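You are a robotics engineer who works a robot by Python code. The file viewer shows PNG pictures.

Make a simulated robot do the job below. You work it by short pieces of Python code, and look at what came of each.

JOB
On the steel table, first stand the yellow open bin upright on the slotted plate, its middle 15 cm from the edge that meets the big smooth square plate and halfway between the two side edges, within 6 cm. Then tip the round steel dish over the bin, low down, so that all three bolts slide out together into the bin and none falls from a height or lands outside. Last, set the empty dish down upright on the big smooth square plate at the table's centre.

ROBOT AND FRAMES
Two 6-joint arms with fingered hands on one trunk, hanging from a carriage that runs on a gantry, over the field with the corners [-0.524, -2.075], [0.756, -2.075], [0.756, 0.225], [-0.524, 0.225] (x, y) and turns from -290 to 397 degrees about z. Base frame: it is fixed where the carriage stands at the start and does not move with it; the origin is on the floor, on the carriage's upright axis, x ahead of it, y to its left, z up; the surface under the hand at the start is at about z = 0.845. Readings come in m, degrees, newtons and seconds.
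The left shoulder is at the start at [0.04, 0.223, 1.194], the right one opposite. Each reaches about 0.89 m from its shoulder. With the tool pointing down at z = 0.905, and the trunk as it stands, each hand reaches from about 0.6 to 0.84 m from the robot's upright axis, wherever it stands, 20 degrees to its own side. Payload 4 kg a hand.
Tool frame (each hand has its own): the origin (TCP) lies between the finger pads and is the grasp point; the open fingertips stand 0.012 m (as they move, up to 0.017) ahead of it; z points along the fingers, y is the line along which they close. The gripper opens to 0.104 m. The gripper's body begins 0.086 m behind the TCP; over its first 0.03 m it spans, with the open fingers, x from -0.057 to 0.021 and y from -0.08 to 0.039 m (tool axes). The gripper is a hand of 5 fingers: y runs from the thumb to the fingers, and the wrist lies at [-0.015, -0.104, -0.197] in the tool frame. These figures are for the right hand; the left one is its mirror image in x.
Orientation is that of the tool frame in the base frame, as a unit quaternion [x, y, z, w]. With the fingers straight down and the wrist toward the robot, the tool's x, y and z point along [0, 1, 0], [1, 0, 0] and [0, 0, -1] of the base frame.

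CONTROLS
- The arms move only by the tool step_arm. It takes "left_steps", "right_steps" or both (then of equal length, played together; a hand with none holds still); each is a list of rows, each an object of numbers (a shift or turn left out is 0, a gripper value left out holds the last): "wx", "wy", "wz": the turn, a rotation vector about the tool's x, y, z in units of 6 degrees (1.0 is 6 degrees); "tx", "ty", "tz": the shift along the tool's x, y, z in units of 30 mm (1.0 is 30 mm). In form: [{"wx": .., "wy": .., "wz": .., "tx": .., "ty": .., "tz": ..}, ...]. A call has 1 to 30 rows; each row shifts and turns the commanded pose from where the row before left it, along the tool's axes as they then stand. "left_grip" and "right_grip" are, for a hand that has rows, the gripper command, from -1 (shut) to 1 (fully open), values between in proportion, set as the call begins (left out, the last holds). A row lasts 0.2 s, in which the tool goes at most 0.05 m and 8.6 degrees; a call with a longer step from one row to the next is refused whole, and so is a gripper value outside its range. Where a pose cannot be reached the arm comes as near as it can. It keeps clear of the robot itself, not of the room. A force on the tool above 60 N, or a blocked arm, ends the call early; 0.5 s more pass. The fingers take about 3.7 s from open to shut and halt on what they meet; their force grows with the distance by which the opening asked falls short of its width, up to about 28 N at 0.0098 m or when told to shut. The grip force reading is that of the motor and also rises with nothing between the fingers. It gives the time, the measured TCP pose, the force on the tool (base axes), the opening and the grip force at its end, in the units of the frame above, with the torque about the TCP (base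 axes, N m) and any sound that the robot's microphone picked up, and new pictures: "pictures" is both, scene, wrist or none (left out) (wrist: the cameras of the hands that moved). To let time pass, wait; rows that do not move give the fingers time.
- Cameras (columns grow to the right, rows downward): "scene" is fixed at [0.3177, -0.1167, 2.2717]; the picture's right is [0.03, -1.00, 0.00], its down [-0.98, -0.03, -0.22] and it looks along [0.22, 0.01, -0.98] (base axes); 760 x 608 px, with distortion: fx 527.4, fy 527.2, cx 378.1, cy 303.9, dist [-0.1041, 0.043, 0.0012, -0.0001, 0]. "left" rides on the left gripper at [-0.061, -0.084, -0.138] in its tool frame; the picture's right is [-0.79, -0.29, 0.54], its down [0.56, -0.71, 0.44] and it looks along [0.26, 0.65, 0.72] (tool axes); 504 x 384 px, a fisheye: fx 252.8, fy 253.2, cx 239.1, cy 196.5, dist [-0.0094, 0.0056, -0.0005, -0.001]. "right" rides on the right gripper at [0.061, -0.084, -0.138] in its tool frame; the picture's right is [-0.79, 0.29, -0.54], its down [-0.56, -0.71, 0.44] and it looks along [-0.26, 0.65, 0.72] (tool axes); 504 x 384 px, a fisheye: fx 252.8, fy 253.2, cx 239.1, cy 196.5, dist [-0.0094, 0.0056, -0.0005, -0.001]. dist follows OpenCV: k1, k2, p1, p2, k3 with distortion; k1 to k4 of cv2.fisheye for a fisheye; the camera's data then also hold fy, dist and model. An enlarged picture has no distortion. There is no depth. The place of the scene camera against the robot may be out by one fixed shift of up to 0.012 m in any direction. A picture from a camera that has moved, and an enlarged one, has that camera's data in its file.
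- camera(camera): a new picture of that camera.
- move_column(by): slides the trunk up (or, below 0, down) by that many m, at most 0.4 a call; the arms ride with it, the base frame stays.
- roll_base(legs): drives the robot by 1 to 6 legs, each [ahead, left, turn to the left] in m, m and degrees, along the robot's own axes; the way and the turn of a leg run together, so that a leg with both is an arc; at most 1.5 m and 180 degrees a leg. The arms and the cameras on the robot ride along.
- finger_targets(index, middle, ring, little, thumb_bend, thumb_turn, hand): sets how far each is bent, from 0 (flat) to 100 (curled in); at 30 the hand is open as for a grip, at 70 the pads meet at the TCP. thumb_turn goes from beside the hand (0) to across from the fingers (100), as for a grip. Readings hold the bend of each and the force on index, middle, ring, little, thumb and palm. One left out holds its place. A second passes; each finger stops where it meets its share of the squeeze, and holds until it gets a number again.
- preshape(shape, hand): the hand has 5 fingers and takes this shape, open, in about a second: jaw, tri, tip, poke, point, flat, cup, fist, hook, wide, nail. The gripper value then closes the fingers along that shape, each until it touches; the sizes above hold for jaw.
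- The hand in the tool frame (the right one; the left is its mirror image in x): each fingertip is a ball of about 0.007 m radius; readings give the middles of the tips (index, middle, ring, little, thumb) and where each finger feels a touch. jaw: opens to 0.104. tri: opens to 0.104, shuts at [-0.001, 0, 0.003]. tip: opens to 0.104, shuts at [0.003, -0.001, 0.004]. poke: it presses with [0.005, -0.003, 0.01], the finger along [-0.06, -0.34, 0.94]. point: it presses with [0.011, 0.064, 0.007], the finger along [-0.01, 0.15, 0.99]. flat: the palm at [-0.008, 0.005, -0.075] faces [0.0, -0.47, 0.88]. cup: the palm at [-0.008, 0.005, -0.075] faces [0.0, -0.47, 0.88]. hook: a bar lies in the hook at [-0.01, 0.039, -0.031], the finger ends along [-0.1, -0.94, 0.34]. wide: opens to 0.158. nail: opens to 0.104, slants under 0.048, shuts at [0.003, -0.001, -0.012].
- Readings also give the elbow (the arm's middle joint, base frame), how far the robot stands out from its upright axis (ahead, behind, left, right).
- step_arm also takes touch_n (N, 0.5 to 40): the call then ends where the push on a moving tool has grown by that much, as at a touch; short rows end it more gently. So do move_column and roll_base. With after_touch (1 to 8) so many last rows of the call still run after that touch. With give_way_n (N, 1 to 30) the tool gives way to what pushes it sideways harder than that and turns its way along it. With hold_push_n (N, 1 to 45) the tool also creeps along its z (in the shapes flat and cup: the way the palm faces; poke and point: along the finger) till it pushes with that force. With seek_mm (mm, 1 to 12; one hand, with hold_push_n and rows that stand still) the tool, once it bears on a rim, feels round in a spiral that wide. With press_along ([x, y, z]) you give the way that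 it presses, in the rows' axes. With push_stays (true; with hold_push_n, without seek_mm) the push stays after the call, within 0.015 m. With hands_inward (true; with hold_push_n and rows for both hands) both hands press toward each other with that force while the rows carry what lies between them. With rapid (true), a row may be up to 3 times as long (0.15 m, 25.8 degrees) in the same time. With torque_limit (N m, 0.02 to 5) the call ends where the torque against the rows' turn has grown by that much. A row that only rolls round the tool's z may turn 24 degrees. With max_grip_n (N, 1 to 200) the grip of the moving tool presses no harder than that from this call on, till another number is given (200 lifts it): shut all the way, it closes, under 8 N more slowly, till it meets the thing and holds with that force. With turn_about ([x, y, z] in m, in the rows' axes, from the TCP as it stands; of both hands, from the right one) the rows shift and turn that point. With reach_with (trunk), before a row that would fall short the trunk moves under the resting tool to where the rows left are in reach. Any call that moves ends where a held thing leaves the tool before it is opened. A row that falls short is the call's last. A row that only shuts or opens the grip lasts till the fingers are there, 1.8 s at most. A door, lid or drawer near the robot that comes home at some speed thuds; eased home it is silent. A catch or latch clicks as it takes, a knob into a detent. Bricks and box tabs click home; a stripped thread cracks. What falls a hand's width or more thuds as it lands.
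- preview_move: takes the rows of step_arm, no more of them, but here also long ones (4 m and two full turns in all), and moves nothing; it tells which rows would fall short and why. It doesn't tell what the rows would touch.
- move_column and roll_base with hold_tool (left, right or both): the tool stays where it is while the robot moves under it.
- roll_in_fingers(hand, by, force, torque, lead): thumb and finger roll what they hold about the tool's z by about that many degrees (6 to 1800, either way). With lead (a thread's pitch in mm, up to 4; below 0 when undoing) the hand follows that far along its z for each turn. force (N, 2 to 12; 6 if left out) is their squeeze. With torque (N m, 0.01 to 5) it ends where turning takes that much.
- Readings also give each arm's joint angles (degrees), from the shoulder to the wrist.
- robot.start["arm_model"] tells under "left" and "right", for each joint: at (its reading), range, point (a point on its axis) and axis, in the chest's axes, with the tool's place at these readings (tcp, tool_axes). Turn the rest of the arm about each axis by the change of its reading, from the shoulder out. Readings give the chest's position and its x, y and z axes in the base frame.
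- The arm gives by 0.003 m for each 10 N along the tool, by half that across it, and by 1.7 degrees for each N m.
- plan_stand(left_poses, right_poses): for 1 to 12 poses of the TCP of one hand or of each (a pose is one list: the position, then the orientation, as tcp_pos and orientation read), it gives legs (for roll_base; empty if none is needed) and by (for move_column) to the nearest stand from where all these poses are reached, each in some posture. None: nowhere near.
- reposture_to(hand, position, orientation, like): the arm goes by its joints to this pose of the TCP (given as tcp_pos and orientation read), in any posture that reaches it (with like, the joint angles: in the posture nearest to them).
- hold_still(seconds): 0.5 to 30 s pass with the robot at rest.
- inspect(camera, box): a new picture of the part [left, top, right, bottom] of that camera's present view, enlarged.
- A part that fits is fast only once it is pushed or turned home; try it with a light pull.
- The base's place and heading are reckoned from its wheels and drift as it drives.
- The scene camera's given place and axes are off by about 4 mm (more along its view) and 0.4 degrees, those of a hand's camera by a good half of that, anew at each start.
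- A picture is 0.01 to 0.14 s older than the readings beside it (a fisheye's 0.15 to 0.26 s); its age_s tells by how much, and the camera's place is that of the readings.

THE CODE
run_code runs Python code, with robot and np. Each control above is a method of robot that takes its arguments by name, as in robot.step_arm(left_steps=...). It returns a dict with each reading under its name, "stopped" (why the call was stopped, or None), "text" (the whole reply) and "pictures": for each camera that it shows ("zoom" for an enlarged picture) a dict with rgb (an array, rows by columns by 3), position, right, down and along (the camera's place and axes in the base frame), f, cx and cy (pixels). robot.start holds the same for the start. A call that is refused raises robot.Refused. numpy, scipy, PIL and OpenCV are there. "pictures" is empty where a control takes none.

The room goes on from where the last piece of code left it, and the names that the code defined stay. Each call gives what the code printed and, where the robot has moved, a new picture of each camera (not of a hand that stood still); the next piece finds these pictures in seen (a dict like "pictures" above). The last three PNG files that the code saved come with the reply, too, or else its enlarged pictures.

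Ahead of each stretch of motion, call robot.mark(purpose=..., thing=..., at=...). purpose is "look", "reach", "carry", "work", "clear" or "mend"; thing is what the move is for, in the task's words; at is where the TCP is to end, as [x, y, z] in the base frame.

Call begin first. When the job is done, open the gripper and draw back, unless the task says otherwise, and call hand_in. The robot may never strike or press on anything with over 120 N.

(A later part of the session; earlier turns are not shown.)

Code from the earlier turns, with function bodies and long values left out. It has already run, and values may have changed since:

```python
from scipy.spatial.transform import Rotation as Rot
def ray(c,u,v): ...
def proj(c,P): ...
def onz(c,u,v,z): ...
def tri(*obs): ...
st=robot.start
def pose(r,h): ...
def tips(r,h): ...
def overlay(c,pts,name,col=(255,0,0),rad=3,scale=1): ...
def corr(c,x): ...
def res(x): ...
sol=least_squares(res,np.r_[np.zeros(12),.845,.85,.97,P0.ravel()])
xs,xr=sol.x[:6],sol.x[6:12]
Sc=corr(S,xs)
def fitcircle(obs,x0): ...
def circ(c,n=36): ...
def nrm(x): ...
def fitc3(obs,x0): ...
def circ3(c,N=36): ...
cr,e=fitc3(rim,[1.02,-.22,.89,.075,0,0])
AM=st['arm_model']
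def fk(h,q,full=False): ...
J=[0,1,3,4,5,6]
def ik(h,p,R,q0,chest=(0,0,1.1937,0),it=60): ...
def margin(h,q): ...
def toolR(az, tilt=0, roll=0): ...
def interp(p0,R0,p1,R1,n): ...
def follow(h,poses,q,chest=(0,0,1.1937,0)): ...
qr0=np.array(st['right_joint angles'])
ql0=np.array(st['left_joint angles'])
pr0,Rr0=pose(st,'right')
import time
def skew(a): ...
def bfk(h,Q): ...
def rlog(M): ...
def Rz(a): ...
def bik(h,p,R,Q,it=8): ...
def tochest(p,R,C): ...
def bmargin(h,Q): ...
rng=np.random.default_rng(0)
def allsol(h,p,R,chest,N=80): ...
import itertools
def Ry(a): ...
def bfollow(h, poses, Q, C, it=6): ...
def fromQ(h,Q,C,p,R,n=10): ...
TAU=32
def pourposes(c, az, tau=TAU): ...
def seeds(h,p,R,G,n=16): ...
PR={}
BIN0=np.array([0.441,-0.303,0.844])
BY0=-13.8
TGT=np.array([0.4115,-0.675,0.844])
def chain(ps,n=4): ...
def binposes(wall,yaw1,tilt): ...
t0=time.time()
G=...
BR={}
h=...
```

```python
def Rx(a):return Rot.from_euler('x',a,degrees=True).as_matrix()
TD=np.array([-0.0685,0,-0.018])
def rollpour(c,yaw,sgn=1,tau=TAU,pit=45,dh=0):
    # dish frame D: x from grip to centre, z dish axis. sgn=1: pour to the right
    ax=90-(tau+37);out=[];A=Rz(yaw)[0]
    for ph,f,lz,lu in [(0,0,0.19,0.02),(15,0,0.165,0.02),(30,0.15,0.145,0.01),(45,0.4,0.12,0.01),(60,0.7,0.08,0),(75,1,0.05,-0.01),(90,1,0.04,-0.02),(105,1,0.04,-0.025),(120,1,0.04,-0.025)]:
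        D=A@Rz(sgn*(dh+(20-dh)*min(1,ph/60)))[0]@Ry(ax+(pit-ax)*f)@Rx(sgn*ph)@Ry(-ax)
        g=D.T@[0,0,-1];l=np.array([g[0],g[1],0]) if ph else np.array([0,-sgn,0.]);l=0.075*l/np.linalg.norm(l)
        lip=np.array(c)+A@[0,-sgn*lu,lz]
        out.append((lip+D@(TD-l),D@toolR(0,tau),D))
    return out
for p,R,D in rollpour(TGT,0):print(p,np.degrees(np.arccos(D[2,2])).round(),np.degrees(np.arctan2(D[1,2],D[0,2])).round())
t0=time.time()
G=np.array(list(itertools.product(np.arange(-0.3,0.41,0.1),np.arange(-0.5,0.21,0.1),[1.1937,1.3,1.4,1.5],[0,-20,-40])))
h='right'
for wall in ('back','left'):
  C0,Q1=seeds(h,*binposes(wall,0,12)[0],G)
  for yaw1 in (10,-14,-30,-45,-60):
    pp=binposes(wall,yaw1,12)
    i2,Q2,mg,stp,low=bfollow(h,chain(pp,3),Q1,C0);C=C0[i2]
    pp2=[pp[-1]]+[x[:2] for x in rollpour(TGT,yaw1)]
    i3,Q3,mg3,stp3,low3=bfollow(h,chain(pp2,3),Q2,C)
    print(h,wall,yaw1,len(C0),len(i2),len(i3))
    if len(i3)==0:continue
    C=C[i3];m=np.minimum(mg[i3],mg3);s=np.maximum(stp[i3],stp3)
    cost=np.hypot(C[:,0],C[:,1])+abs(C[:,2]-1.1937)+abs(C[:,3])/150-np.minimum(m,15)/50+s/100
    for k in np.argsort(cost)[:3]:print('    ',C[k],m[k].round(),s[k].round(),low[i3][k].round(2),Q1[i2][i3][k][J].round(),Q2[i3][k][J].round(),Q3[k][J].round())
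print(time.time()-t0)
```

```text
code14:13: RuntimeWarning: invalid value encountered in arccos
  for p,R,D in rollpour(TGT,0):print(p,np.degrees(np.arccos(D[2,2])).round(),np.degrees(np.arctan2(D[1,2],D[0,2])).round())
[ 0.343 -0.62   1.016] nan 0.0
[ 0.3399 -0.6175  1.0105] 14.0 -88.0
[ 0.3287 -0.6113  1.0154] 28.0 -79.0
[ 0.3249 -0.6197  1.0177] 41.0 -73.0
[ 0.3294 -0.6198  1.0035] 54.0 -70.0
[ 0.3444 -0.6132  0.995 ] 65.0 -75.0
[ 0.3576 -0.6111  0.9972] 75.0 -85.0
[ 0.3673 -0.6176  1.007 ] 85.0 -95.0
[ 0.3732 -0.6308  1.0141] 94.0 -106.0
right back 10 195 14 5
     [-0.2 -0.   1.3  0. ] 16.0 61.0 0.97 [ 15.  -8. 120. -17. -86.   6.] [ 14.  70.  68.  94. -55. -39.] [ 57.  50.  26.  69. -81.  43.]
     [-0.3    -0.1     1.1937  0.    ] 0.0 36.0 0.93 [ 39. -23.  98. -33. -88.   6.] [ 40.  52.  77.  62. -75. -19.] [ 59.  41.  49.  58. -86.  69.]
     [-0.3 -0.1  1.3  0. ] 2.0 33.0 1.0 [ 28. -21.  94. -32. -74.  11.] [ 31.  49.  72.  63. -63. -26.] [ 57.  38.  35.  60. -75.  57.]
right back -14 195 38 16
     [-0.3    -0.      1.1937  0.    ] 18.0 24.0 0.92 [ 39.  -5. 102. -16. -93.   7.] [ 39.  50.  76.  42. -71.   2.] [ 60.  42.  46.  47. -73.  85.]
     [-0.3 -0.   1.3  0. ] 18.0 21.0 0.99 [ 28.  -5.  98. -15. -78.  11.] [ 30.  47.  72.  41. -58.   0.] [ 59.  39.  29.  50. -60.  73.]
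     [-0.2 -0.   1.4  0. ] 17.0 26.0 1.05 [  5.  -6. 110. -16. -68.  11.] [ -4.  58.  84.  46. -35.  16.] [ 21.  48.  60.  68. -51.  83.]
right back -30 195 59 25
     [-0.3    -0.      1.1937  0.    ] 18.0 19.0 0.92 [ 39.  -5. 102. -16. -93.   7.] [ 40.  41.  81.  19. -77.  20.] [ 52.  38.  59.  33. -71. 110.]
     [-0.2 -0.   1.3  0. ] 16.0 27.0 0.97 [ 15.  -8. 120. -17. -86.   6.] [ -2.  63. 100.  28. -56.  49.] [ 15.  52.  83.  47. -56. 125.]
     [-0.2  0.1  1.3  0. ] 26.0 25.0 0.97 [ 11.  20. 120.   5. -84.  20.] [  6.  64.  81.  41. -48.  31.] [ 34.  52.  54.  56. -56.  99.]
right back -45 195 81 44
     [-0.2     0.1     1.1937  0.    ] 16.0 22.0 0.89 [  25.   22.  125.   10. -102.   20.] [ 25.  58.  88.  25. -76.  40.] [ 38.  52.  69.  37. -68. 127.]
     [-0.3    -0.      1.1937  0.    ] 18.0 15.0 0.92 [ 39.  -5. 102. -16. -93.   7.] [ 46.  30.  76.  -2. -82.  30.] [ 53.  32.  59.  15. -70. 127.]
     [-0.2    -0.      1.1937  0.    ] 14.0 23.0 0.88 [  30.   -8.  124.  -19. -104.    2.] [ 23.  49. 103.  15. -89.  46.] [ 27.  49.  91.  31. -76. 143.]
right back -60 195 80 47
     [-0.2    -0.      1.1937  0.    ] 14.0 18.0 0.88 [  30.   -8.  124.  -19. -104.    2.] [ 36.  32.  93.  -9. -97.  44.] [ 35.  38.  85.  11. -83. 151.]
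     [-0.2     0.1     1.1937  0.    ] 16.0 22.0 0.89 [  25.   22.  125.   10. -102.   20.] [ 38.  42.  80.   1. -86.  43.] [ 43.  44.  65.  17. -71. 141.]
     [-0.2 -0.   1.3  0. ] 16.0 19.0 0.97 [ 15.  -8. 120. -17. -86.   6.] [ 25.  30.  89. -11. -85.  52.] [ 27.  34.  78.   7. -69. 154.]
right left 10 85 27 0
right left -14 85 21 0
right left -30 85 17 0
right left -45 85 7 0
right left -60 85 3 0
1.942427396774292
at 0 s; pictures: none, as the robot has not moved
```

```python
def rollpour(c,yaw,sgn=1,tau=TAU,pit=42,dh=0):
    ax=90-(tau+37);out=[];A=Rz(yaw)[0]
    for ph,f,lz,lu in [(0,0,0.19,0.02),(20,0,0.16,0.02),(40,0.2,0.13,0.01),(60,0.55,0.085,0),(80,0.9,0.05,-0.01),(100,1,0.04,-0.02),(120,1,0.04,-0.025),(138,1,0.05,-0.025)]:
        D=A@Rz(sgn*(dh+(20-dh)*min(1,ph/100)))[0]@Ry(ax+(pit-ax)*f)@Rx(sgn*ph)@Ry(-ax)
        g=D.T@[0,0,-1];l=np.array([g[0],g[1],0]) if ph else np.array([0,-sgn,0.]);l=0.075*l/np.linalg.norm(l)
        lip=np.array(c)+A@[0,-sgn*lu,lz]
        out.append((lip+D@(TD-l),D@toolR(0,tau),D))
    return out
t0=time.time()
G=np.array(list(itertools.product(np.arange(-0.35,0.21,0.05),np.arange(-0.3,0.21,0.05),[1.1937,1.25,1.3,1.35,1.4,1.5],[20,10,0,-10,-20])))
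h='right';RES=[]
for wall in ('back',):
  C0,Q1=seeds(h,*binposes(wall,0,12)[0],G,n=12)
  for yaw1 in (-14,-30,-45,-60):
    pp=binposes(wall,yaw1,12)
    i2,Q2,mg,stp,low=bfollow(h,chain(pp,3),Q1,C0);C=C0[i2]
    pp2=[pp[-1]]+[x[:2] for x in rollpour(TGT,yaw1)]
    i3,Q3,mg3,stp3,low3=bfollow(h,chain(pp2,3),Q2,C)
    C=C[i3];m=np.minimum(mg[i3],mg3);s=np.maximum(stp[i3],stp3);lo=np.minimum(low[i3],low3);Qa=Q1[i2][i3]
    cost=np.hypot(C[:,0],C[:,1])+abs(C[:,2]-1.1937)*.5+abs(C[:,3])/150-np.minimum(m,15)/50+s/100+np.maximum(0,1.0-lo)*5
    for br,sel in (('start',Qa[:,5]>0),('flip',Qa[:,5]<0)):
      print(wall,yaw1,br,sel.sum())
      for k in [k for k in np.argsort(cost) if sel[k]][:3]:print('    ',C[k],m[k].round(),s[k].round(),lo[k].round(2),Qa[k][J].round(),Q2[i3][k][J].round(),Q3[k][J].round())
print(time.time()-t0)
```

```text
back -14 start 0
back -14 flip 161
     [-0.2 -0.   1.4  0. ] 17.0 26.0 1.05 [  5.  -6. 110. -16. -68.  11.] [ -4.  58.  84.  46. -35.  16.] [ 17.  51.  63.  75. -48. 100.]
     [-0.25 -0.    1.35  0.  ] 18.0 24.0 1.02 [ 17.  -6. 106. -16. -74.  11.] [ 12.  53.  80.  46. -48.   8.] [ 32.  47.  56.  66. -56. 100.]
     [-0.15 -0.    1.4   0.  ] 16.0 32.0 1.05 [ -2.  -8. 119. -16. -68.   9.] [-28.  73.  91.  35. -18.  46.] [ -0.  60.  75.  85. -38. 106.]
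back -30 start 7
     [-0.2   0.05  1.25  0.  ] 4.0 22.0 0.99 [  20.   40.  119. -155.   89. -152.] [   3.   81.   76. -117.   44. -157.] [  21.   65.   56. -102.   49.  -70.]
     [-0.2   0.05  1.3   0.  ] 0.0 20.0 1.02 [  14.   38.  117. -159.   81. -152.] [   3.   75.   74. -122.   42. -158.] [  19.   60.   52. -101.   45.  -75.]
     [ -0.     0.05   1.3  -20.  ] 1.0 28.0 0.98 [   2.   27.  139. -158.   87. -164.] [  -0.   73.   92. -120.   43. -162.] [  12.   57.   74. -102.   50.  -74.]
back -30 flip 283
     [-0.15 -0.    1.4   0.  ] 16.0 25.0 1.05 [ -2.  -8. 119. -16. -68.   9.] [-17.  60.  97.  16. -42.  59.] [ -5.  54.  85.  47. -35. 148.]
     [-0.15  0.05  1.4   0.  ] 27.0 25.0 1.05 [ -4.   6. 120.  -7. -69.  16.] [-15.  62.  89.  24. -36.  53.] [  2.  56.  74.  61. -35. 132.]
     [-0.15  0.1   1.4   0.  ] 28.0 23.0 1.05 [ -6.  19. 118.   1. -66.  24.] [ -9.  62.  79.  35. -32.  39.] [ 13.  55.  58.  72. -39. 113.]
back -45 start 13
     [-0.2     0.15    1.1937  0.    ] 5.0 21.0 1.03 [  22.   63.  109. -134.   77. -150.] [  33.   68.   62. -139.   63. -162.] [  46.   61.   38. -124.   55.  -66.]
     [-0.2     0.1     1.1937  0.    ] 0.0 18.0 0.99 [  26.   53.  115. -142.   87. -150.] [  27.   70.   74. -139.   67. -151.] [  33.   64.   55. -123.   56.  -50.]
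     [ -0.     0.15   1.3  -20.  ] 4.0 19.0 1.06 [   1.   54.  127. -140.   67. -154.] [  17.   61.   79. -136.   54. -161.] [  26.   52.   58. -115.   50.  -68.]
back -45 flip 318
     [-0.2   0.05  1.35  0.  ] 16.0 18.0 1.01 [  8.   5. 116.  -6. -77.  14.] [ 12.  45.  86.  10. -63.  48.] [ 17.  45.  74.  30. -49. 156.]
     [-0.15  0.1   1.4   0.  ] 22.0 19.0 1.05 [ -6.  19. 118.   1. -66.  24.] [ -0.  52.  81.  14. -49.  54.] [ 10.  50.  66.  40. -37. 150.]
     [-0.15  0.1   1.35  0.  ] 16.0 21.0 1.02 [ -3.  22. 125.   4. -75.  25.] [ -3.  60.  88.  20. -54.  58.] [  7.  56.  74.  42. -41. 156.]
back -60 start 13
     [ -0.05     0.15     1.1937 -10.    ] 7.0 21.0 1.11 [   6.   87.  128. -124.   61. -130.] [ -29.  121.   81. -109.   38. -103.] [-38. 116.  69. -75.  17. -15.]
     [-0.1  0.1  1.3  0. ] 6.0 25.0 1.11 [ -11.   81.  130. -147.   61. -114.] [ -35.  111.   87. -130.   44.  -81.] [ -46.  112.   73. -123.   16.   40.]
     [-0.25    0.1     1.1937 10.    ] 11.0 23.0 1.11 [ -19.  124.  109. -123.   36.  -96.] [ -35.  117.   62. -100.   43. -108.] [-45. 112.  51. -67.  22. -15.]
back -60 flip 227
     [ -0.1    0.15   1.35 -10.  ] 16.0 23.0 1.02 [  1.  19. 124.  10. -75.  14.] [ 24.  35.  75.  -1. -65.  45.] [ 29.  38.  63.  19. -50. 156.]
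     [ -0.05   0.1    1.35 -20.  ] 14.0 21.0 1.01 [  3. -10. 127.  -2. -82. -11.] [ 25.  20.  85. -10. -71.  38.] [ 27.  25.  76.  11. -58. 154.]
     [ -0.05   0.1    1.4  -20.  ] 15.0 21.0 1.06 [ -1.  -9. 121.  -1. -72. -10.] [ 23.  19.  79. -13. -63.  41.] [ 26.  23.  69.   9. -50. 153.]
4.971318006515503
at 0 s; pictures: none, as the robot has not moved
```

```python
DC=cr[:3].copy();DN=nrm(cr)
def dishD(az,n=None):
    n=DN if n is None else n
    u=Rz(az)[0]@[1,0,0];u=u-n*(u@n);u/=np.linalg.norm(u);return np.stack([u,np.cross(n,u),n],1)
def dishposes(az,tau=TAU):
    D=dishD(az);p=DC+D@TD;R=D@toolR(0,tau)
    return [(p+D@[-0.03,0,0.09],R),(p,R),(p+[0,0,0.04],R),(p+[-0.02,0,0.14],toolR(az,tau))]
for A in ([-0.3,0,1.3,0],[-0.25,0,1.35,0],[-0.2,0,1.4,0]):
  A=np.array([A]);yaw1=-20
  qa=[q for q in allsol('right',*binposes('back',yaw1,12)[0],A[0]) if q[5]<0][0]
  i,Qr,mg,stp,low=bfollow('right',chain(binposes('back',yaw1,12)),qa[None],A);print('A',A,qa[J].round(),Qr[:,J].round(),mg,stp,low)
  rp=[x[:2] for x in rollpour(TGT,yaw1)]
  i,Qp,mg,stp,low=bfollow('right',chain([binposes('back',yaw1,12)[-1]]+rp),Qr,A);print('  pour',Qp[:,J].round(),mg,stp,low)
  for az in (-20,0,20):
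    for c in ([0.411,-0.237],[0.45,-0.3]):
      ps=np.r_[c,0.844+0.038]+Rz(az)[0]@TD
      i,Qs,mg,stp,low=bfollow('right',chain([rp[-1],(rp[-2][0]+[0,0,0.1],rp[-2][1]),(ps+[0,-0.1,0.15],toolR(az,TAU)),(ps,toolR(az,TAU))],8),Qp,A);print('  set',az,c,Qs[:,J].round(),mg.round(),stp.round(),low)
  G=np.array(list(itertools.product(np.arange(0.1,0.51,0.05),np.arange(-0.3,0.11,0.05),[A[0,2]],[0])))
  for az in (-45,-30,-15,0,15,30):
    Q=np.tile(Qr[0],(len(G),1));dp=dishposes(az)
    i,Qd,mg,stp,low=bfollow('right',fromQ('right',Q,G,*dp[0])+chain(dp[:2]),Q,G)
    if len(i):
        k=np.argmin(np.abs(Qd-Qr).sum(1)/300+G[i,0]+abs(G[i,1])-np.minimum(mg,15)/50+stp/100)
        print('  dish',az,len(i),G[i][k],Qd[k][J].round(),mg[k].round(),stp[k].round(),low[k].round(2))
```

```text
A [[-0.3  0.   1.3  0. ]] [ 28.  -5.  98. -15. -78.  11.] [[ 29.  44.  75.  32. -59.  10.]] [18.1079] [14.9126] [0.9945]
  pour [[ 44.  41.  50.  51. -58. 108.]] [44.3173] [6.3302] [1.0617]
  set -20 [0.411, -0.237] [[ 14. -12.  71. -64. -28.  58.]] [11.] [13.] [0.943]
  set -20 [0.45, -0.3] [[ 21.  -4.  63. -57. -26.  58.]] [19.] [12.] [0.9486]
  set 0 [0.411, -0.237] [[ 12.  -5.  85.  -6. -27.   1.]] [18.] [18.] [0.9513]
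  set 0 [0.45, -0.3] [[ 19.   4.  76.   6. -25.  -2.]] [27.] [16.] [0.962]
  set 20 [0.411, -0.237] [[ 15.   9.  86.  42. -38. -34.]] [32.] [18.] [0.9689]
  set 20 [0.45, -0.3] [[ 24.  17.  72.  56. -37. -44.]] [40.] [18.] [0.9759]
  dish -45 8 [0.25 0.1  1.3  0.  ] [ 33.  -7.  42. -85. -46. 103.] 10.0 12.0 0.97
  dish -30 14 [0.25 0.1  1.3  0.  ] [ 24.  -3.  55. -79. -29.  92.] 15.0 12.0 0.95
  dish -15 25 [0.3 0.1 1.3 0. ] [ 11.   2.  74. -51. -15.  62.] 22.0 14.0 0.93
  dish 0 29 [0.2  0.05 1.3  0.  ] [29.  1. 57. 11. -9. -6.] 24.0 8.0 0.95
  dish 15 42 [ 0.25 -0.    1.3   0.  ] [ 21.   6.  75.  49. -25. -42.] 29.0 8.0 0.95
  dish 30 47 [ 0.25 -0.    1.3   0.  ] [ 29.  15.  63.  81. -39. -71.] 38.0 10.0 0.95
A [[-0.25  0.    1.35  0.  ]] [ 17.  -6. 106. -16. -74.  11.] [[ 12.  50.  83.  35. -50.  19.]] [17.5044] [16.795] [1.0208]
  pour [[ 27.  46.  63.  58. -52. 113.]] [57.4336] [6.77] [1.0812]
  set -20 [0.411, -0.237] [[  5. -11.  72. -77. -24.  73.]] [12.] [14.] [0.9656]
  set -20 [0.45, -0.3] [[ 12.  -3.  65. -69. -22.  72.]] [20.] [12.] [0.9682]
  set 0 [0.411, -0.237] [[  3.  -5.  86.  -6. -20.   1.]] [18.] [19.] [0.9759]
  set 0 [0.45, -0.3] [[ 10.   4.  78.   6. -19.  -2.]] [27.] [17.] [0.9759]
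  set 20 [0.411, -0.237] [[  6.  10.  89.  47. -33. -40.]] [33.] [19.] [0.9759]
  set 20 [0.45, -0.3] [[ 15.  18.  76.  62. -33. -49.]] [41.] [19.] [0.9759]
  dish -45 9 [0.35 0.1  1.35 0.  ] [ 13.  -9.  62. -87. -44. 102.] 7.0 13.0 0.97
  dish -30 17 [0.3  0.1  1.35 0.  ] [ 16.  -1.  57. -89. -27. 104.] 15.0 14.0 0.97
  dish -15 24 [0.3  0.05 1.35 0.  ] [ 12.   2.  61. -99. -12. 111.] 15.0 21.0 0.96
  dish 0 21 [0.3  0.05 1.35 0.  ] [11.  1. 74. 11. -8. -5.] 24.0 6.0 0.95
  dish 15 40 [ 0.3  -0.    1.35  0.  ] [ 13.   7.  79.  58. -21. -51.] 30.0 10.0 0.95
  dish 30 43 [ 0.35 -0.    1.35  0.  ] [ 10.  18.  81.  86. -35. -72.] 40.0 11.0 0.95
A [[-0.2  0.   1.4  0. ]] [  5.  -6. 110. -16. -68.  11.] [[ -3.  55.  87.  34. -39.  28.]] [17.0681] [18.1653] [1.0504]
  pour [[ 13.  50.  69.  65. -44. 115.]] [57.3951] [9.7925] [1.1078]
  set -20 [0.411, -0.237] [[ -2.  -8.  70. -95. -21.  95.]] [15.] [15.] [0.9759]
  set -20 [0.45, -0.3] [[  5.  -0.  63. -88. -19.  96.]] [23.] [13.] [0.9759]
  set 0 [0.411, -0.237] [[ -4.  -5.  84.  -7. -11.   3.]] [18.] [21.] [0.9759]
  set 0 [0.45, -0.3] [[  3.   4.  78.   8. -12.  -4.]] [27.] [19.] [0.9759]
  set 20 [0.411, -0.237] [[ -1.  11.  89.  56. -27. -49.]] [34.] [21.] [0.9759]
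  set 20 [0.45, -0.3] [[  8.  19.  77.  72. -28. -59.]] [42.] [21.] [0.9759]
  dish -45 9 [0.35 0.1  1.4  0.  ] [ 16.  -7.  49. -96. -44. 117.] 10.0 13.0 0.98
  dish -30 18 [0.4 0.1 1.4 0. ] [ -0.  -0.  68. -98. -27. 116.] 16.0 16.0 0.97
  dish -15 26 [0.4  0.05 1.4  0.  ] [  -3.    5.   71. -118.  -14.  134.] 18.0 22.0 0.96
  dish 0 18 [0.35 0.05 1.4  0.  ] [  4.   2.  76.  26.  -4. -20.] 25.0 11.0 0.95
  dish 15 36 [ 0.4 -0.   1.4  0. ] [ -3.   9.  89.  73. -17. -63.] 32.0 14.0 0.95
  dish 30 39 [ 0.4  -0.05  1.4   0.  ] [  2.  12.  83.  88. -32. -81.] 35.0 13.0 0.95
at 0 s; pictures: none, as the robot has not moved
```

```python
L0=st['pictures']['left']
def vline(obs):
    A=[];b=[]
    for c,u,v in obs:
        o,d=ray(c,u,v);n=np.array([-d[1],d[0]]);n/=np.linalg.norm(n);A.append(n);b.append(n@o[:2])
    return np.linalg.lstsq(np.array(A),np.array(b),rcond=None)[0]
print('blue corner',vline([(Sc,232,0),(Sc,276,128),(L0,179,0),(L0,292,145)]))
print('wall corner',vline([(Sc,95,0),(Sc,209,173),(L0,25,22),(L0,266,220)]))
A=np.array([-0.25,0,1.3337,0])
p,R=binposes('back',-20,12)[0]
sols=allsol('right',p+[0,0,0.03],R,A);print([s.round() for s in sols])
qa=[q for q in sols if q[5]<0][0]
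Q=qr0+(qa-qr0)*np.linspace(0,1,11)[:,None];P,RT,pts,_=bfk('right',Q);P=P+A[:3]
d=P[-1]-P[0];d/=np.linalg.norm(d)
for x,e in zip(P,pts[:,2]+A[:3]):print(x,round(np.linalg.norm(np.cross(x-P[0],d)),3),e)
def pq(p,R):return list(map(float,p))+list(map(float,Rot.from_matrix(R).as_quat()))
print(robot.plan_stand(right_poses=[pq(*x) for x in binposes('back',-20,12)])['text'])
```

```text
blue corner [1.4272 0.3246]
wall corner [1.4674 0.7461]
[array([ 21.,  -6.,   0., 109., -16., -82.,   9.])]
[ 0.0166 -0.3623  1.3911] 0.0 [-0.2365 -0.5631  1.3884]
[ 0.066  -0.2743  1.4184] 0.101 [-0.1835 -0.567   1.3514]
[ 0.0886 -0.2116  1.4793] 0.189 [-0.1355 -0.5594  1.3086]
[ 0.1043 -0.1993  1.555 ] 0.245 [-0.0945 -0.5406  1.2619]
[ 0.1331 -0.2414  1.6147] 0.271 [-0.0621 -0.5111  1.2135]
[ 0.1849 -0.3196  1.6275] 0.288 [-0.0391 -0.472   1.166 ]
[ 0.2536 -0.4003  1.5755] 0.302 [-0.026  -0.4246  1.122 ]
[ 0.3206 -0.4492  1.4623] 0.297 [-0.0225 -0.3705  1.0838]
[ 0.3639 -0.4439  1.3118] 0.246 [-0.0279 -0.3114  1.0537]
[ 0.368  -0.3812  1.1589] 0.143 [-0.0409 -0.2494  1.0336]
[ 0.3293 -0.2756  1.037 ] 0.0 [-0.0598 -0.1865  1.0247]
legs: [[-0.075, 0.075, 0.0], [0.0, 0.0, -15.0]]
by: 0.0
at 0 s; pictures: scene
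```

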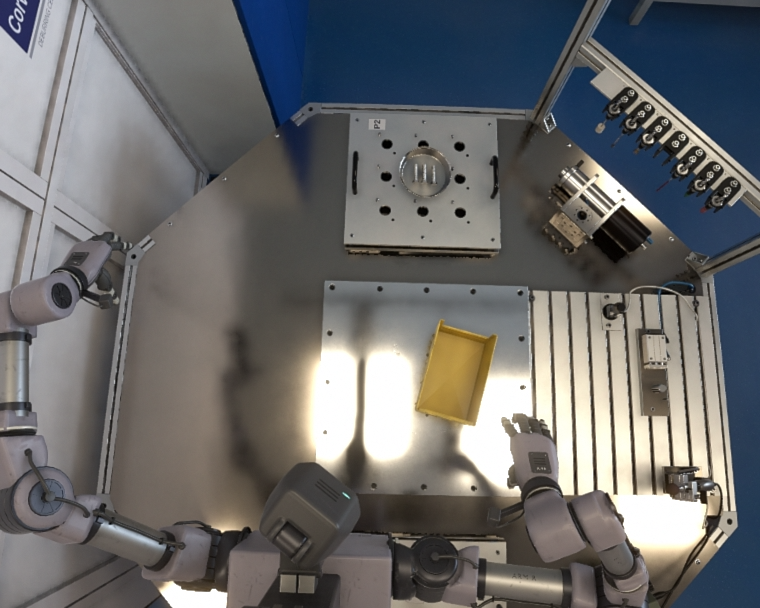

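```python
for tl_ in (0,4):
  for y1 in (-20,-25):
    bp=binposes('back',y1,tl_);qa=[q for q in allsol('right',*bp[0],A) if q[5]<0][0]
    i,Qr,mg,stp,low=bfollow('right',chain(bp),qa[None],A[None]);print(tl_,y1,qa[J].round(),Qr[:,J].round(),mg,stp,low)
def show(r,h='right'):
    global last
    last=r
    for k in ('stopped','clock',h+'_tcp_pos',h+'_orientation',h+'_force',h+'_ft_torque',h+'_opening',h+'_gripper_force',h+'_bend',h+'_finger forces',h+'_fingertips',h+'_joint angles',h+'_elbow','chest position','robot x, y, heading'):
        print(k,r.get(k))
    ex=[k for k in r if k not in st and k!='pictures']
    for k in ex:print('**',k,r[k])
assert len(i)
robot.mark(purpose='reach',thing='yellow open bin',at=[0.329,-0.276,0.937])
r=robot.move_column(by=0.14);print(r['stopped'])
r=robot.roll_base(legs=[[-0.25,0,0]]);show(r)
```

```text
0 -20 [ 25.  -4. 101. -12. -91.  10.] [[ 26.  47.  75.  37. -69.   9.]] [19.4511] [15.8357] [1.0214]
0 -25 [ 25.  -4. 101. -12. -91.  10.] [[ 26.  45.  77.  32. -71.  16.]] [19.4511] [14.9462] [1.0214]
4 -20 [ 23.  -4. 104. -13. -86.  10.] [[ 21.  49.  79.  38. -64.  13.]] [18.739] [16.3957] [1.0156]
4 -25 [ 23.  -4. 104. -13. -86.  10.] [[ 22.  46.  81.  31. -66.  19.]] [18.739] [15.4178] [1.0156]
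None
stopped None
clock 4.3
right_tcp_pos [0.024, -0.3623, 1.3915]
right_orientation [0.707, 0.707, 0.0, 0.0]
right_force [-0.2, 0.6, 0.4]
right_ft_torque [0.05, 0.01, 0.03]
right_opening 0.1036
right_gripper_force 0.0
right_bend [30.0, 30.0, 30.0, 30.0, 30.0, 98.0]
right_finger forces [0.1, 0.0, 0.0, 0.0, 0.0, 0.1]
right_fingertips [[0.0112, 0.0586, 0.0029], [-0.0099, 0.0589, 0.0046], [-0.0311, 0.0594, 0.0001], [-0.0549, 0.0543, -0.0181], [0.0, -0.0596, 0.0023]]
right_joint angles [55.6, 98.9, 0.0, 121.2, -72.7, 101.3, -148.6]
right_elbow [-0.2307, -0.5629, 1.3877]
chest position [-0.2434, 0.0002, 1.3333]
robot x, y, heading [-0.2439, -0.0015, 0.0]
at 4 s; pictures: scene, right, left
```

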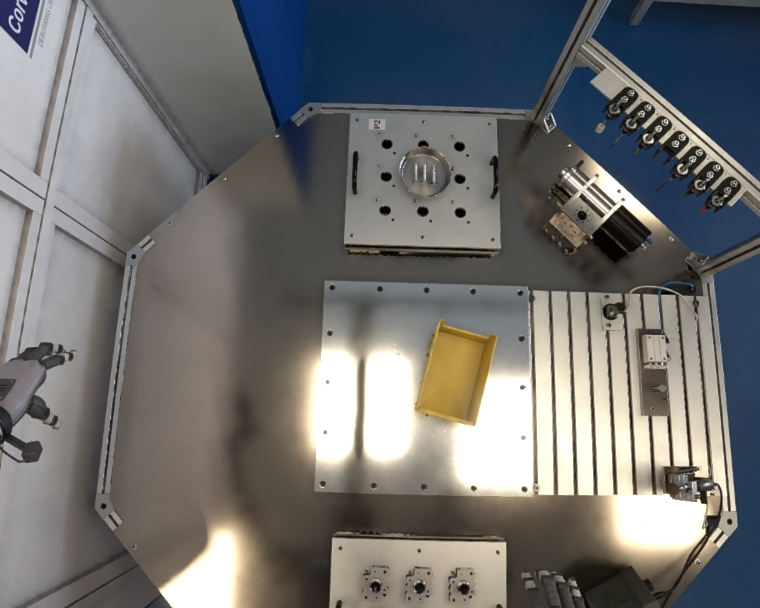

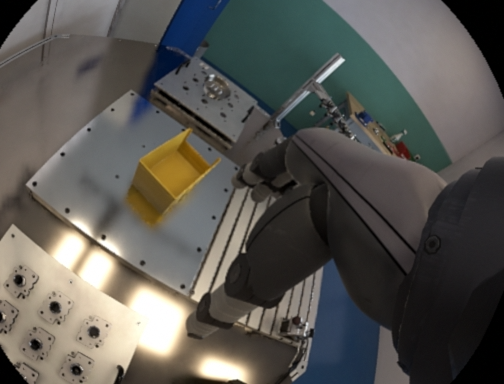

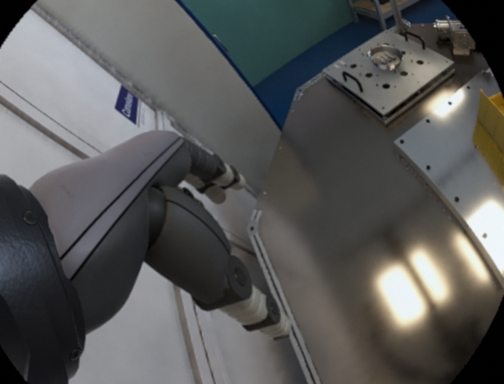

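```python
# right camera correction in tool axes
xr_t=np.r_[Rr0.T@xr[:3],Rr0.T@xr[3:]]
def rc(c,r=None):
    R=pose(r or last,'right')[1];return corr(c,np.r_[R@xr_t[:3],R@xr_t[3:]])
def zoom(cam,box):
    z=robot.inspect(camera=cam,box=[int(b) for b in box])['pictures']['zoom']
    return corr(z,xs) if cam=='scene' else rc(z) if cam=='right' else z
z1=zoom('scene',[320,500,520,608]);z2=zoom('right',[0,250,130,380]);z3=zoom('right',[120,115,235,230])
BT=sol.x[15:].reshape(-1,3)
overlay(z1,[],'a.png');overlay(z2,[],'b.png',scale=2);overlay(z3,BT[:10],'c.png',scale=2)
```

```text
at 4 s; pictures: a.png, b.png, c.png
```

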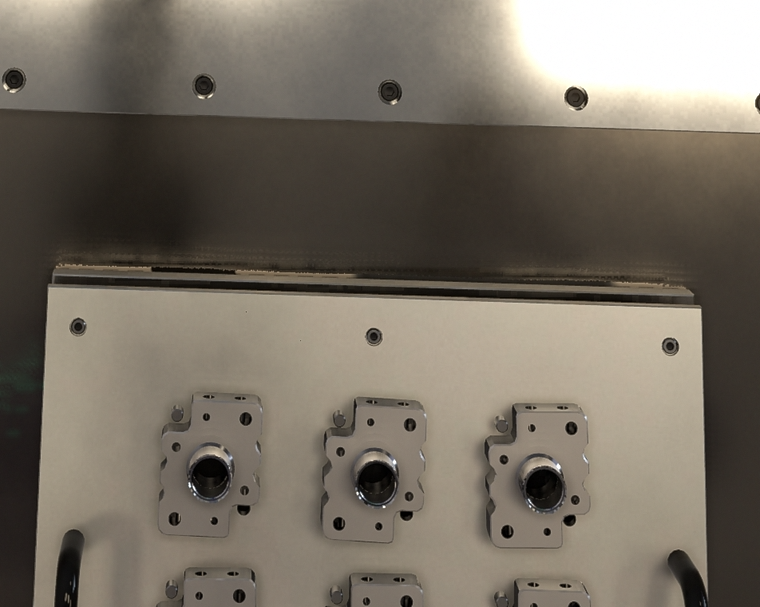

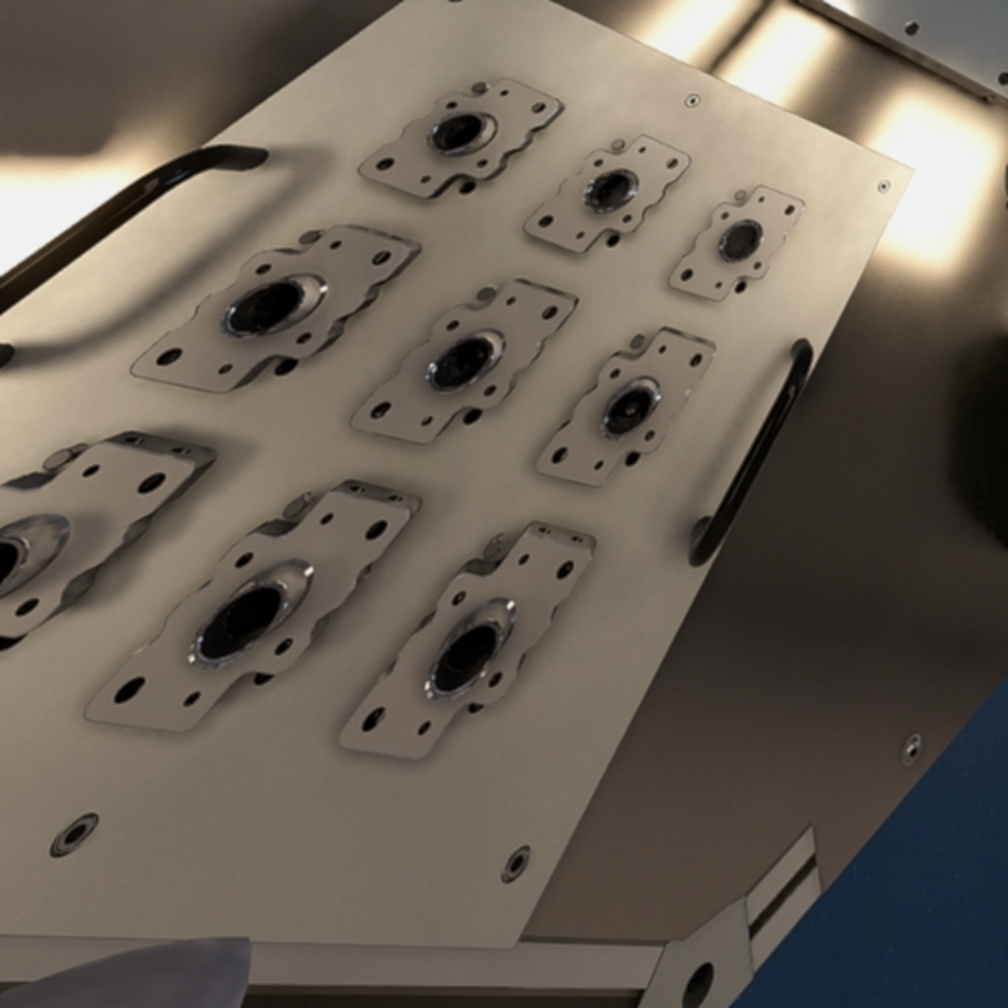

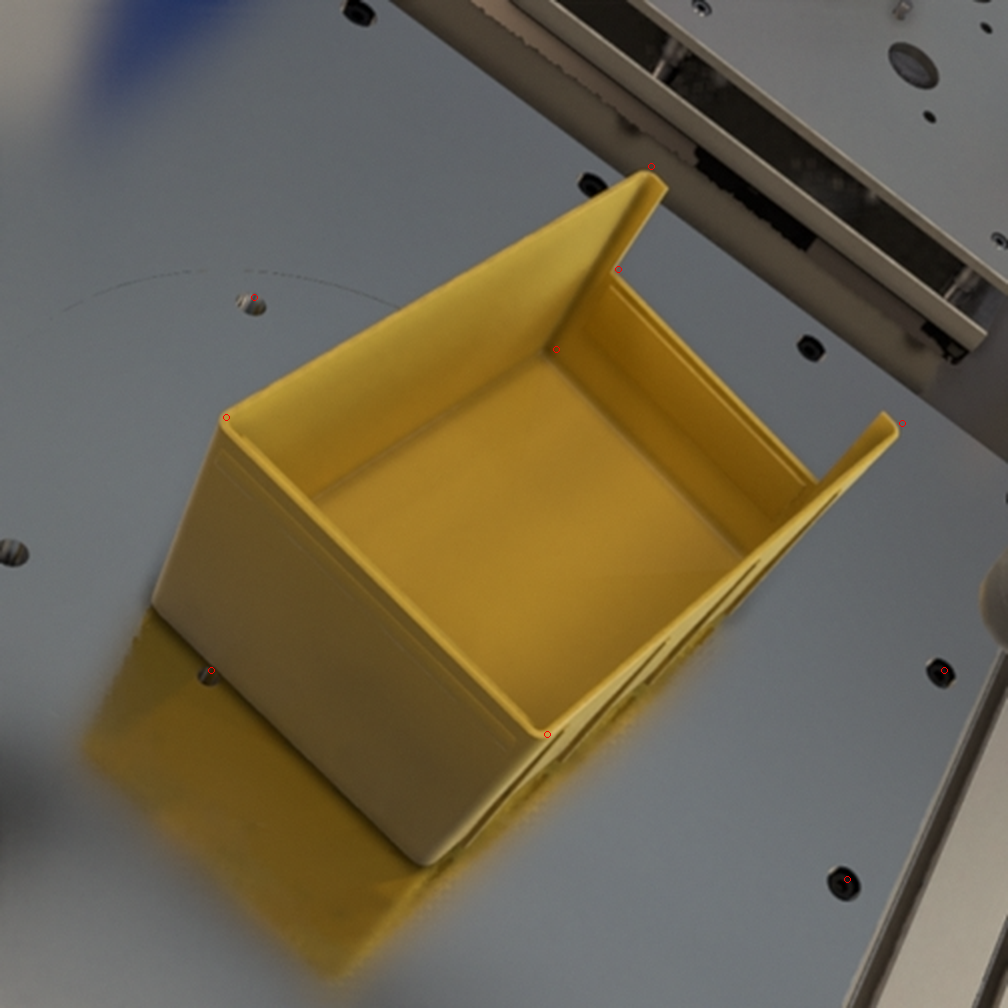

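```python
print('part top',tri((z1,376,484),(z2,305,95)))
BG=np.array([0.3300,-0.2759,0.937]);RBG=toolR(BY0,3)
pre=BG+[-0.002,0,0.105]
def chest(r=None):
    r=r or last;return np.r_[r['chest position'],r['robot x, y, heading'][2]]
qa=[q for q in allsol('right',pre,RBG,chest()) if q[5]<0][0];print(qa)
robot.mark(purpose='reach',thing='yellow open bin',at=BG.tolist())
try:
    r=robot.reposture_to(hand='right',position=pre.tolist(),orientation=Rot.from_matrix(RBG).as_quat().tolist(),like=qa.tolist());show(r)
except robot.Refused as e:print('refused',e)
```

```text
part top (array([-0.0838, -0.224 ,  0.8949]), 0.0014)
[ 26.0549  -4.38     0.     107.115  -13.1074 -93.6944   8.7678]
stopped None
clock 9.5
right_tcp_pos [0.3278, -0.2768, 1.042]
right_orientation [0.786, 0.617, 0.019, 0.022]
right_force [0.2, -0.9, 0.2]
right_ft_torque [0.0, 0.0, 0.02]
right_opening 0.1037
right_gripper_force 0.0
right_bend [30.0, 30.0, 30.0, 30.0, 30.0, 98.0]
right_finger forces [0.1, 0.0, 0.0, 0.0, 0.0, 0.0]
right_fingertips [[0.0112, 0.0586, 0.0029], [-0.0099, 0.0589, 0.0046], [-0.0311, 0.0594, 0.0001], [-0.0549, 0.0543, -0.0181], [0.0, -0.0596, 0.0023]]
right_joint angles [25.8, -4.3, 0.0, 107.3, -12.9, -93.4, 8.8]
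right_elbow [-0.03, -0.1997, 1.0384]
chest position [-0.2437, 0.0002, 1.3332]
robot x, y, heading [-0.2444, -0.0015, 0.0]
at 10 s; pictures: scene, right
```

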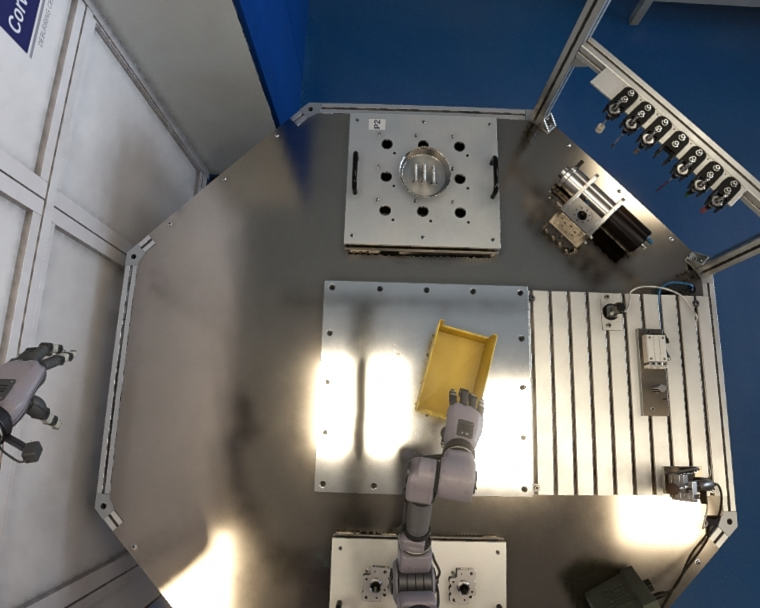

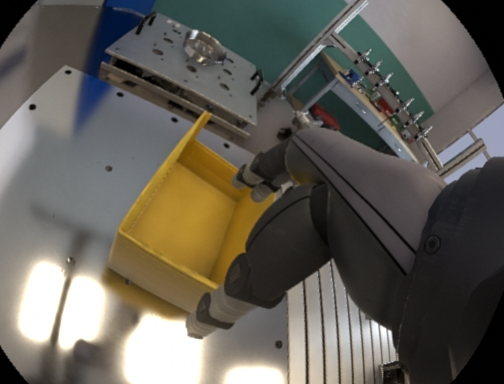

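```python
overlay(rc(seen['right']),np.r_[BT[:10],[[0.329,-0.2756,0.969]]],'a.png',scale=2.5)
cmd=[pre.copy(),RBG.copy()]
def rows_for(poses,start=None):
    p,R=start or cmd;rows=[]
    for p1,R1 in poses:
        t=R.T@(np.array(p1)-p)/0.03;w=np.degrees(Rot.from_matrix(R.T@R1).as_rotvec())/6
        rows.append(dict(tx=float(t[0]),ty=float(t[1]),tz=float(t[2]),wx=float(w[0]),wy=float(w[1]),wz=float(w[2])));p,R=np.array(p1),R1
    return rows
def ease(p0,R0,p1,R1,n):
    rv=Rot.from_matrix(R1@R0.T).as_rotvec();s=np.linspace(0,1,n+1)[1:];s=0.3*s+0.7*(3*s**2-2*s**3)
    return [(p0+(np.array(p1)-p0)*k,Rot.from_rotvec(rv*k).as_matrix()@R0) for k in s]
def go(poses,quiet=False,**kw):
    global cmd,last
    r=robot.step_arm(right_steps=rows_for(poses),**kw);last=r
    if r['stopped']: cmd=list(pose(r,'right'))
    else: cmd=[np.array(poses[-1][0]),poses[-1][1]]
    p,R=pose(r,'right')
    print('err mm',((p-poses[-1][0])*1000).round(1),'deg',np.degrees(Rot.from_matrix(R@poses[-1][1].T).as_rotvec()).round(1),'stopped',r['stopped'])
    if not quiet:show(r)
    return r
def prev(poses):print(robot.preview_move(right_steps=rows_for(poses))['text'])
BG2=BG+RBG[:,0]*0.004
prev(ease(*cmd,BG2,RBG,8)+[(BG2+[0,0,0.05],RBG),(TGT+Rz(-14)[0]@[-0.115,0,0.14],RBG),(TGT+Rz(-14)[0]@[-0.115,0,0.09],RBG)])
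A=chest()
for y1 in (0,-7,-14,-20):
  bp=binposes('back',y1,3)
  i,Qr,mg,stp,low=bfollow('right',chain(bp),qa[None],A[None]);print(y1,Qr[:,J].round(),mg,stp,low)
  for pit in (42,52,60):
    rp=[x[:2] for x in rollpour(TGT,y1,-1,pit=pit)]
    i,Qp,mg,stp,low=bfollow('right',chain([bp[-1]]+rp),Qr,A[None]);print('  pour',pit,Qp[:,J].round(),mg,stp,low)
```

```text
every row is in reach
right fingertips at the last pose, as now bent (base frame): [[0.359, -0.65, 0.934], [0.355, -0.671, 0.933], [0.35, -0.691, 0.937], [0.339, -0.714, 0.955], [0.243, -0.633, 0.929]]
0 [[ 30.  53.  63.  61. -65. -23.]] [18.8498] [25.7441] [1.0143]
  pour 42 [[  28.   42.   69.   32.  -53. -131.]] [33.384] [18.7186] [1.1167]
  pour 52 [[  44.   39.   52.   29.  -64. -141.]] [30.6179] [18.7186] [1.127]
  pour 60 [] [] [] []
-7 [[ 24.  54.  72.  55. -63.  -9.]] [18.8498] [19.4561] [1.0143]
  pour 42 [[  28.   39.   69.   22.  -55. -121.]] [50.6565] [15.4009] [1.1074]
  pour 52 [[  43.   37.   54.   23.  -64. -132.]] [40.1126] [15.4009] [1.127]
  pour 60 [] [] [] []
-14 [[ 21.  52.  77.  47. -63.   4.]] [18.8498] [17.9038] [1.0143]
  pour 42 [[  30.   36.   69.   12.  -57. -113.]] [57.7631] [10.7639] [1.1004]
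  pour 52 [[  43.   35.   54.   16.  -65. -123.]] [43.3993] [10.7639] [1.1174]
  pour 60 [] [] [] []
-20 [[ 20.  50.  80.  39. -65.  13.]] [18.8498] [16.7009] [1.0143]
  pour 42 [[  32.   33.   67.    5.  -59. -106.]] [55.8647] [11.0484] [1.0966]
  pour 52 [[  44.   33.   53.   10.  -66. -116.]] [44.5185] [11.0484] [1.1005]
  pour 60 [[  62.   32.   28.    8.  -64. -124.]] [10.3158] [12.0036] [1.1005]
at 10 s; pictures: scene, a.png
```

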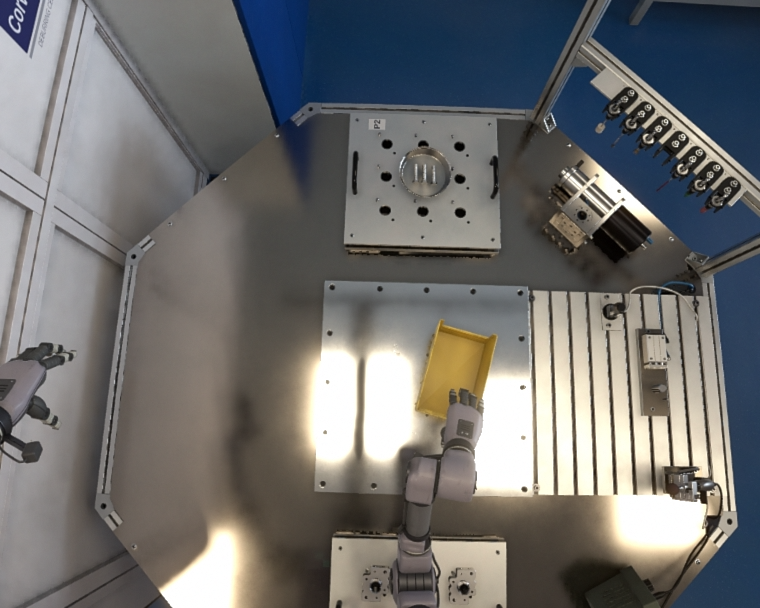

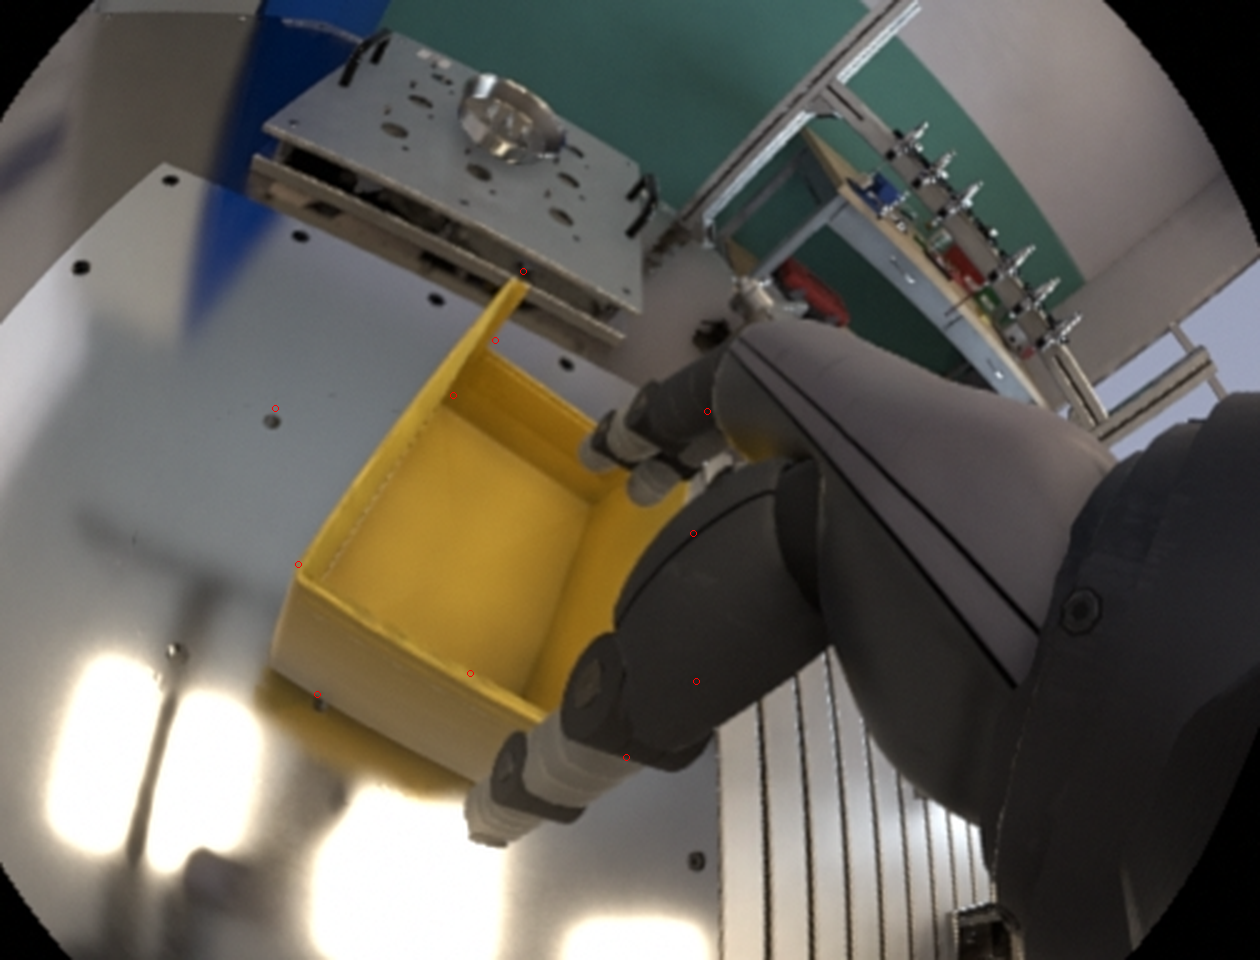

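```python
r=robot.camera(camera='right');print(r.keys());c=rc(r['pictures']['right'])
overlay(c,np.r_[BT,[[0.329,-0.2756,0.969]]],'a.png',scale=2.5)
z=zoom('scene',[400,360,510,470]);overlay(z,np.r_[tips(last,'right'),BT[:4]],'b.png')
zd3=zoom('right',[175,22,238,76]);overlay(zd3,np.r_[circ3(cr),BT[10:]],'c.png',scale=2,rad=2)
```

```text
dict_keys(['stopped', 'text', 'taken', 'pictures'])
at 10 s; pictures: a.png, b.png, c.png
```

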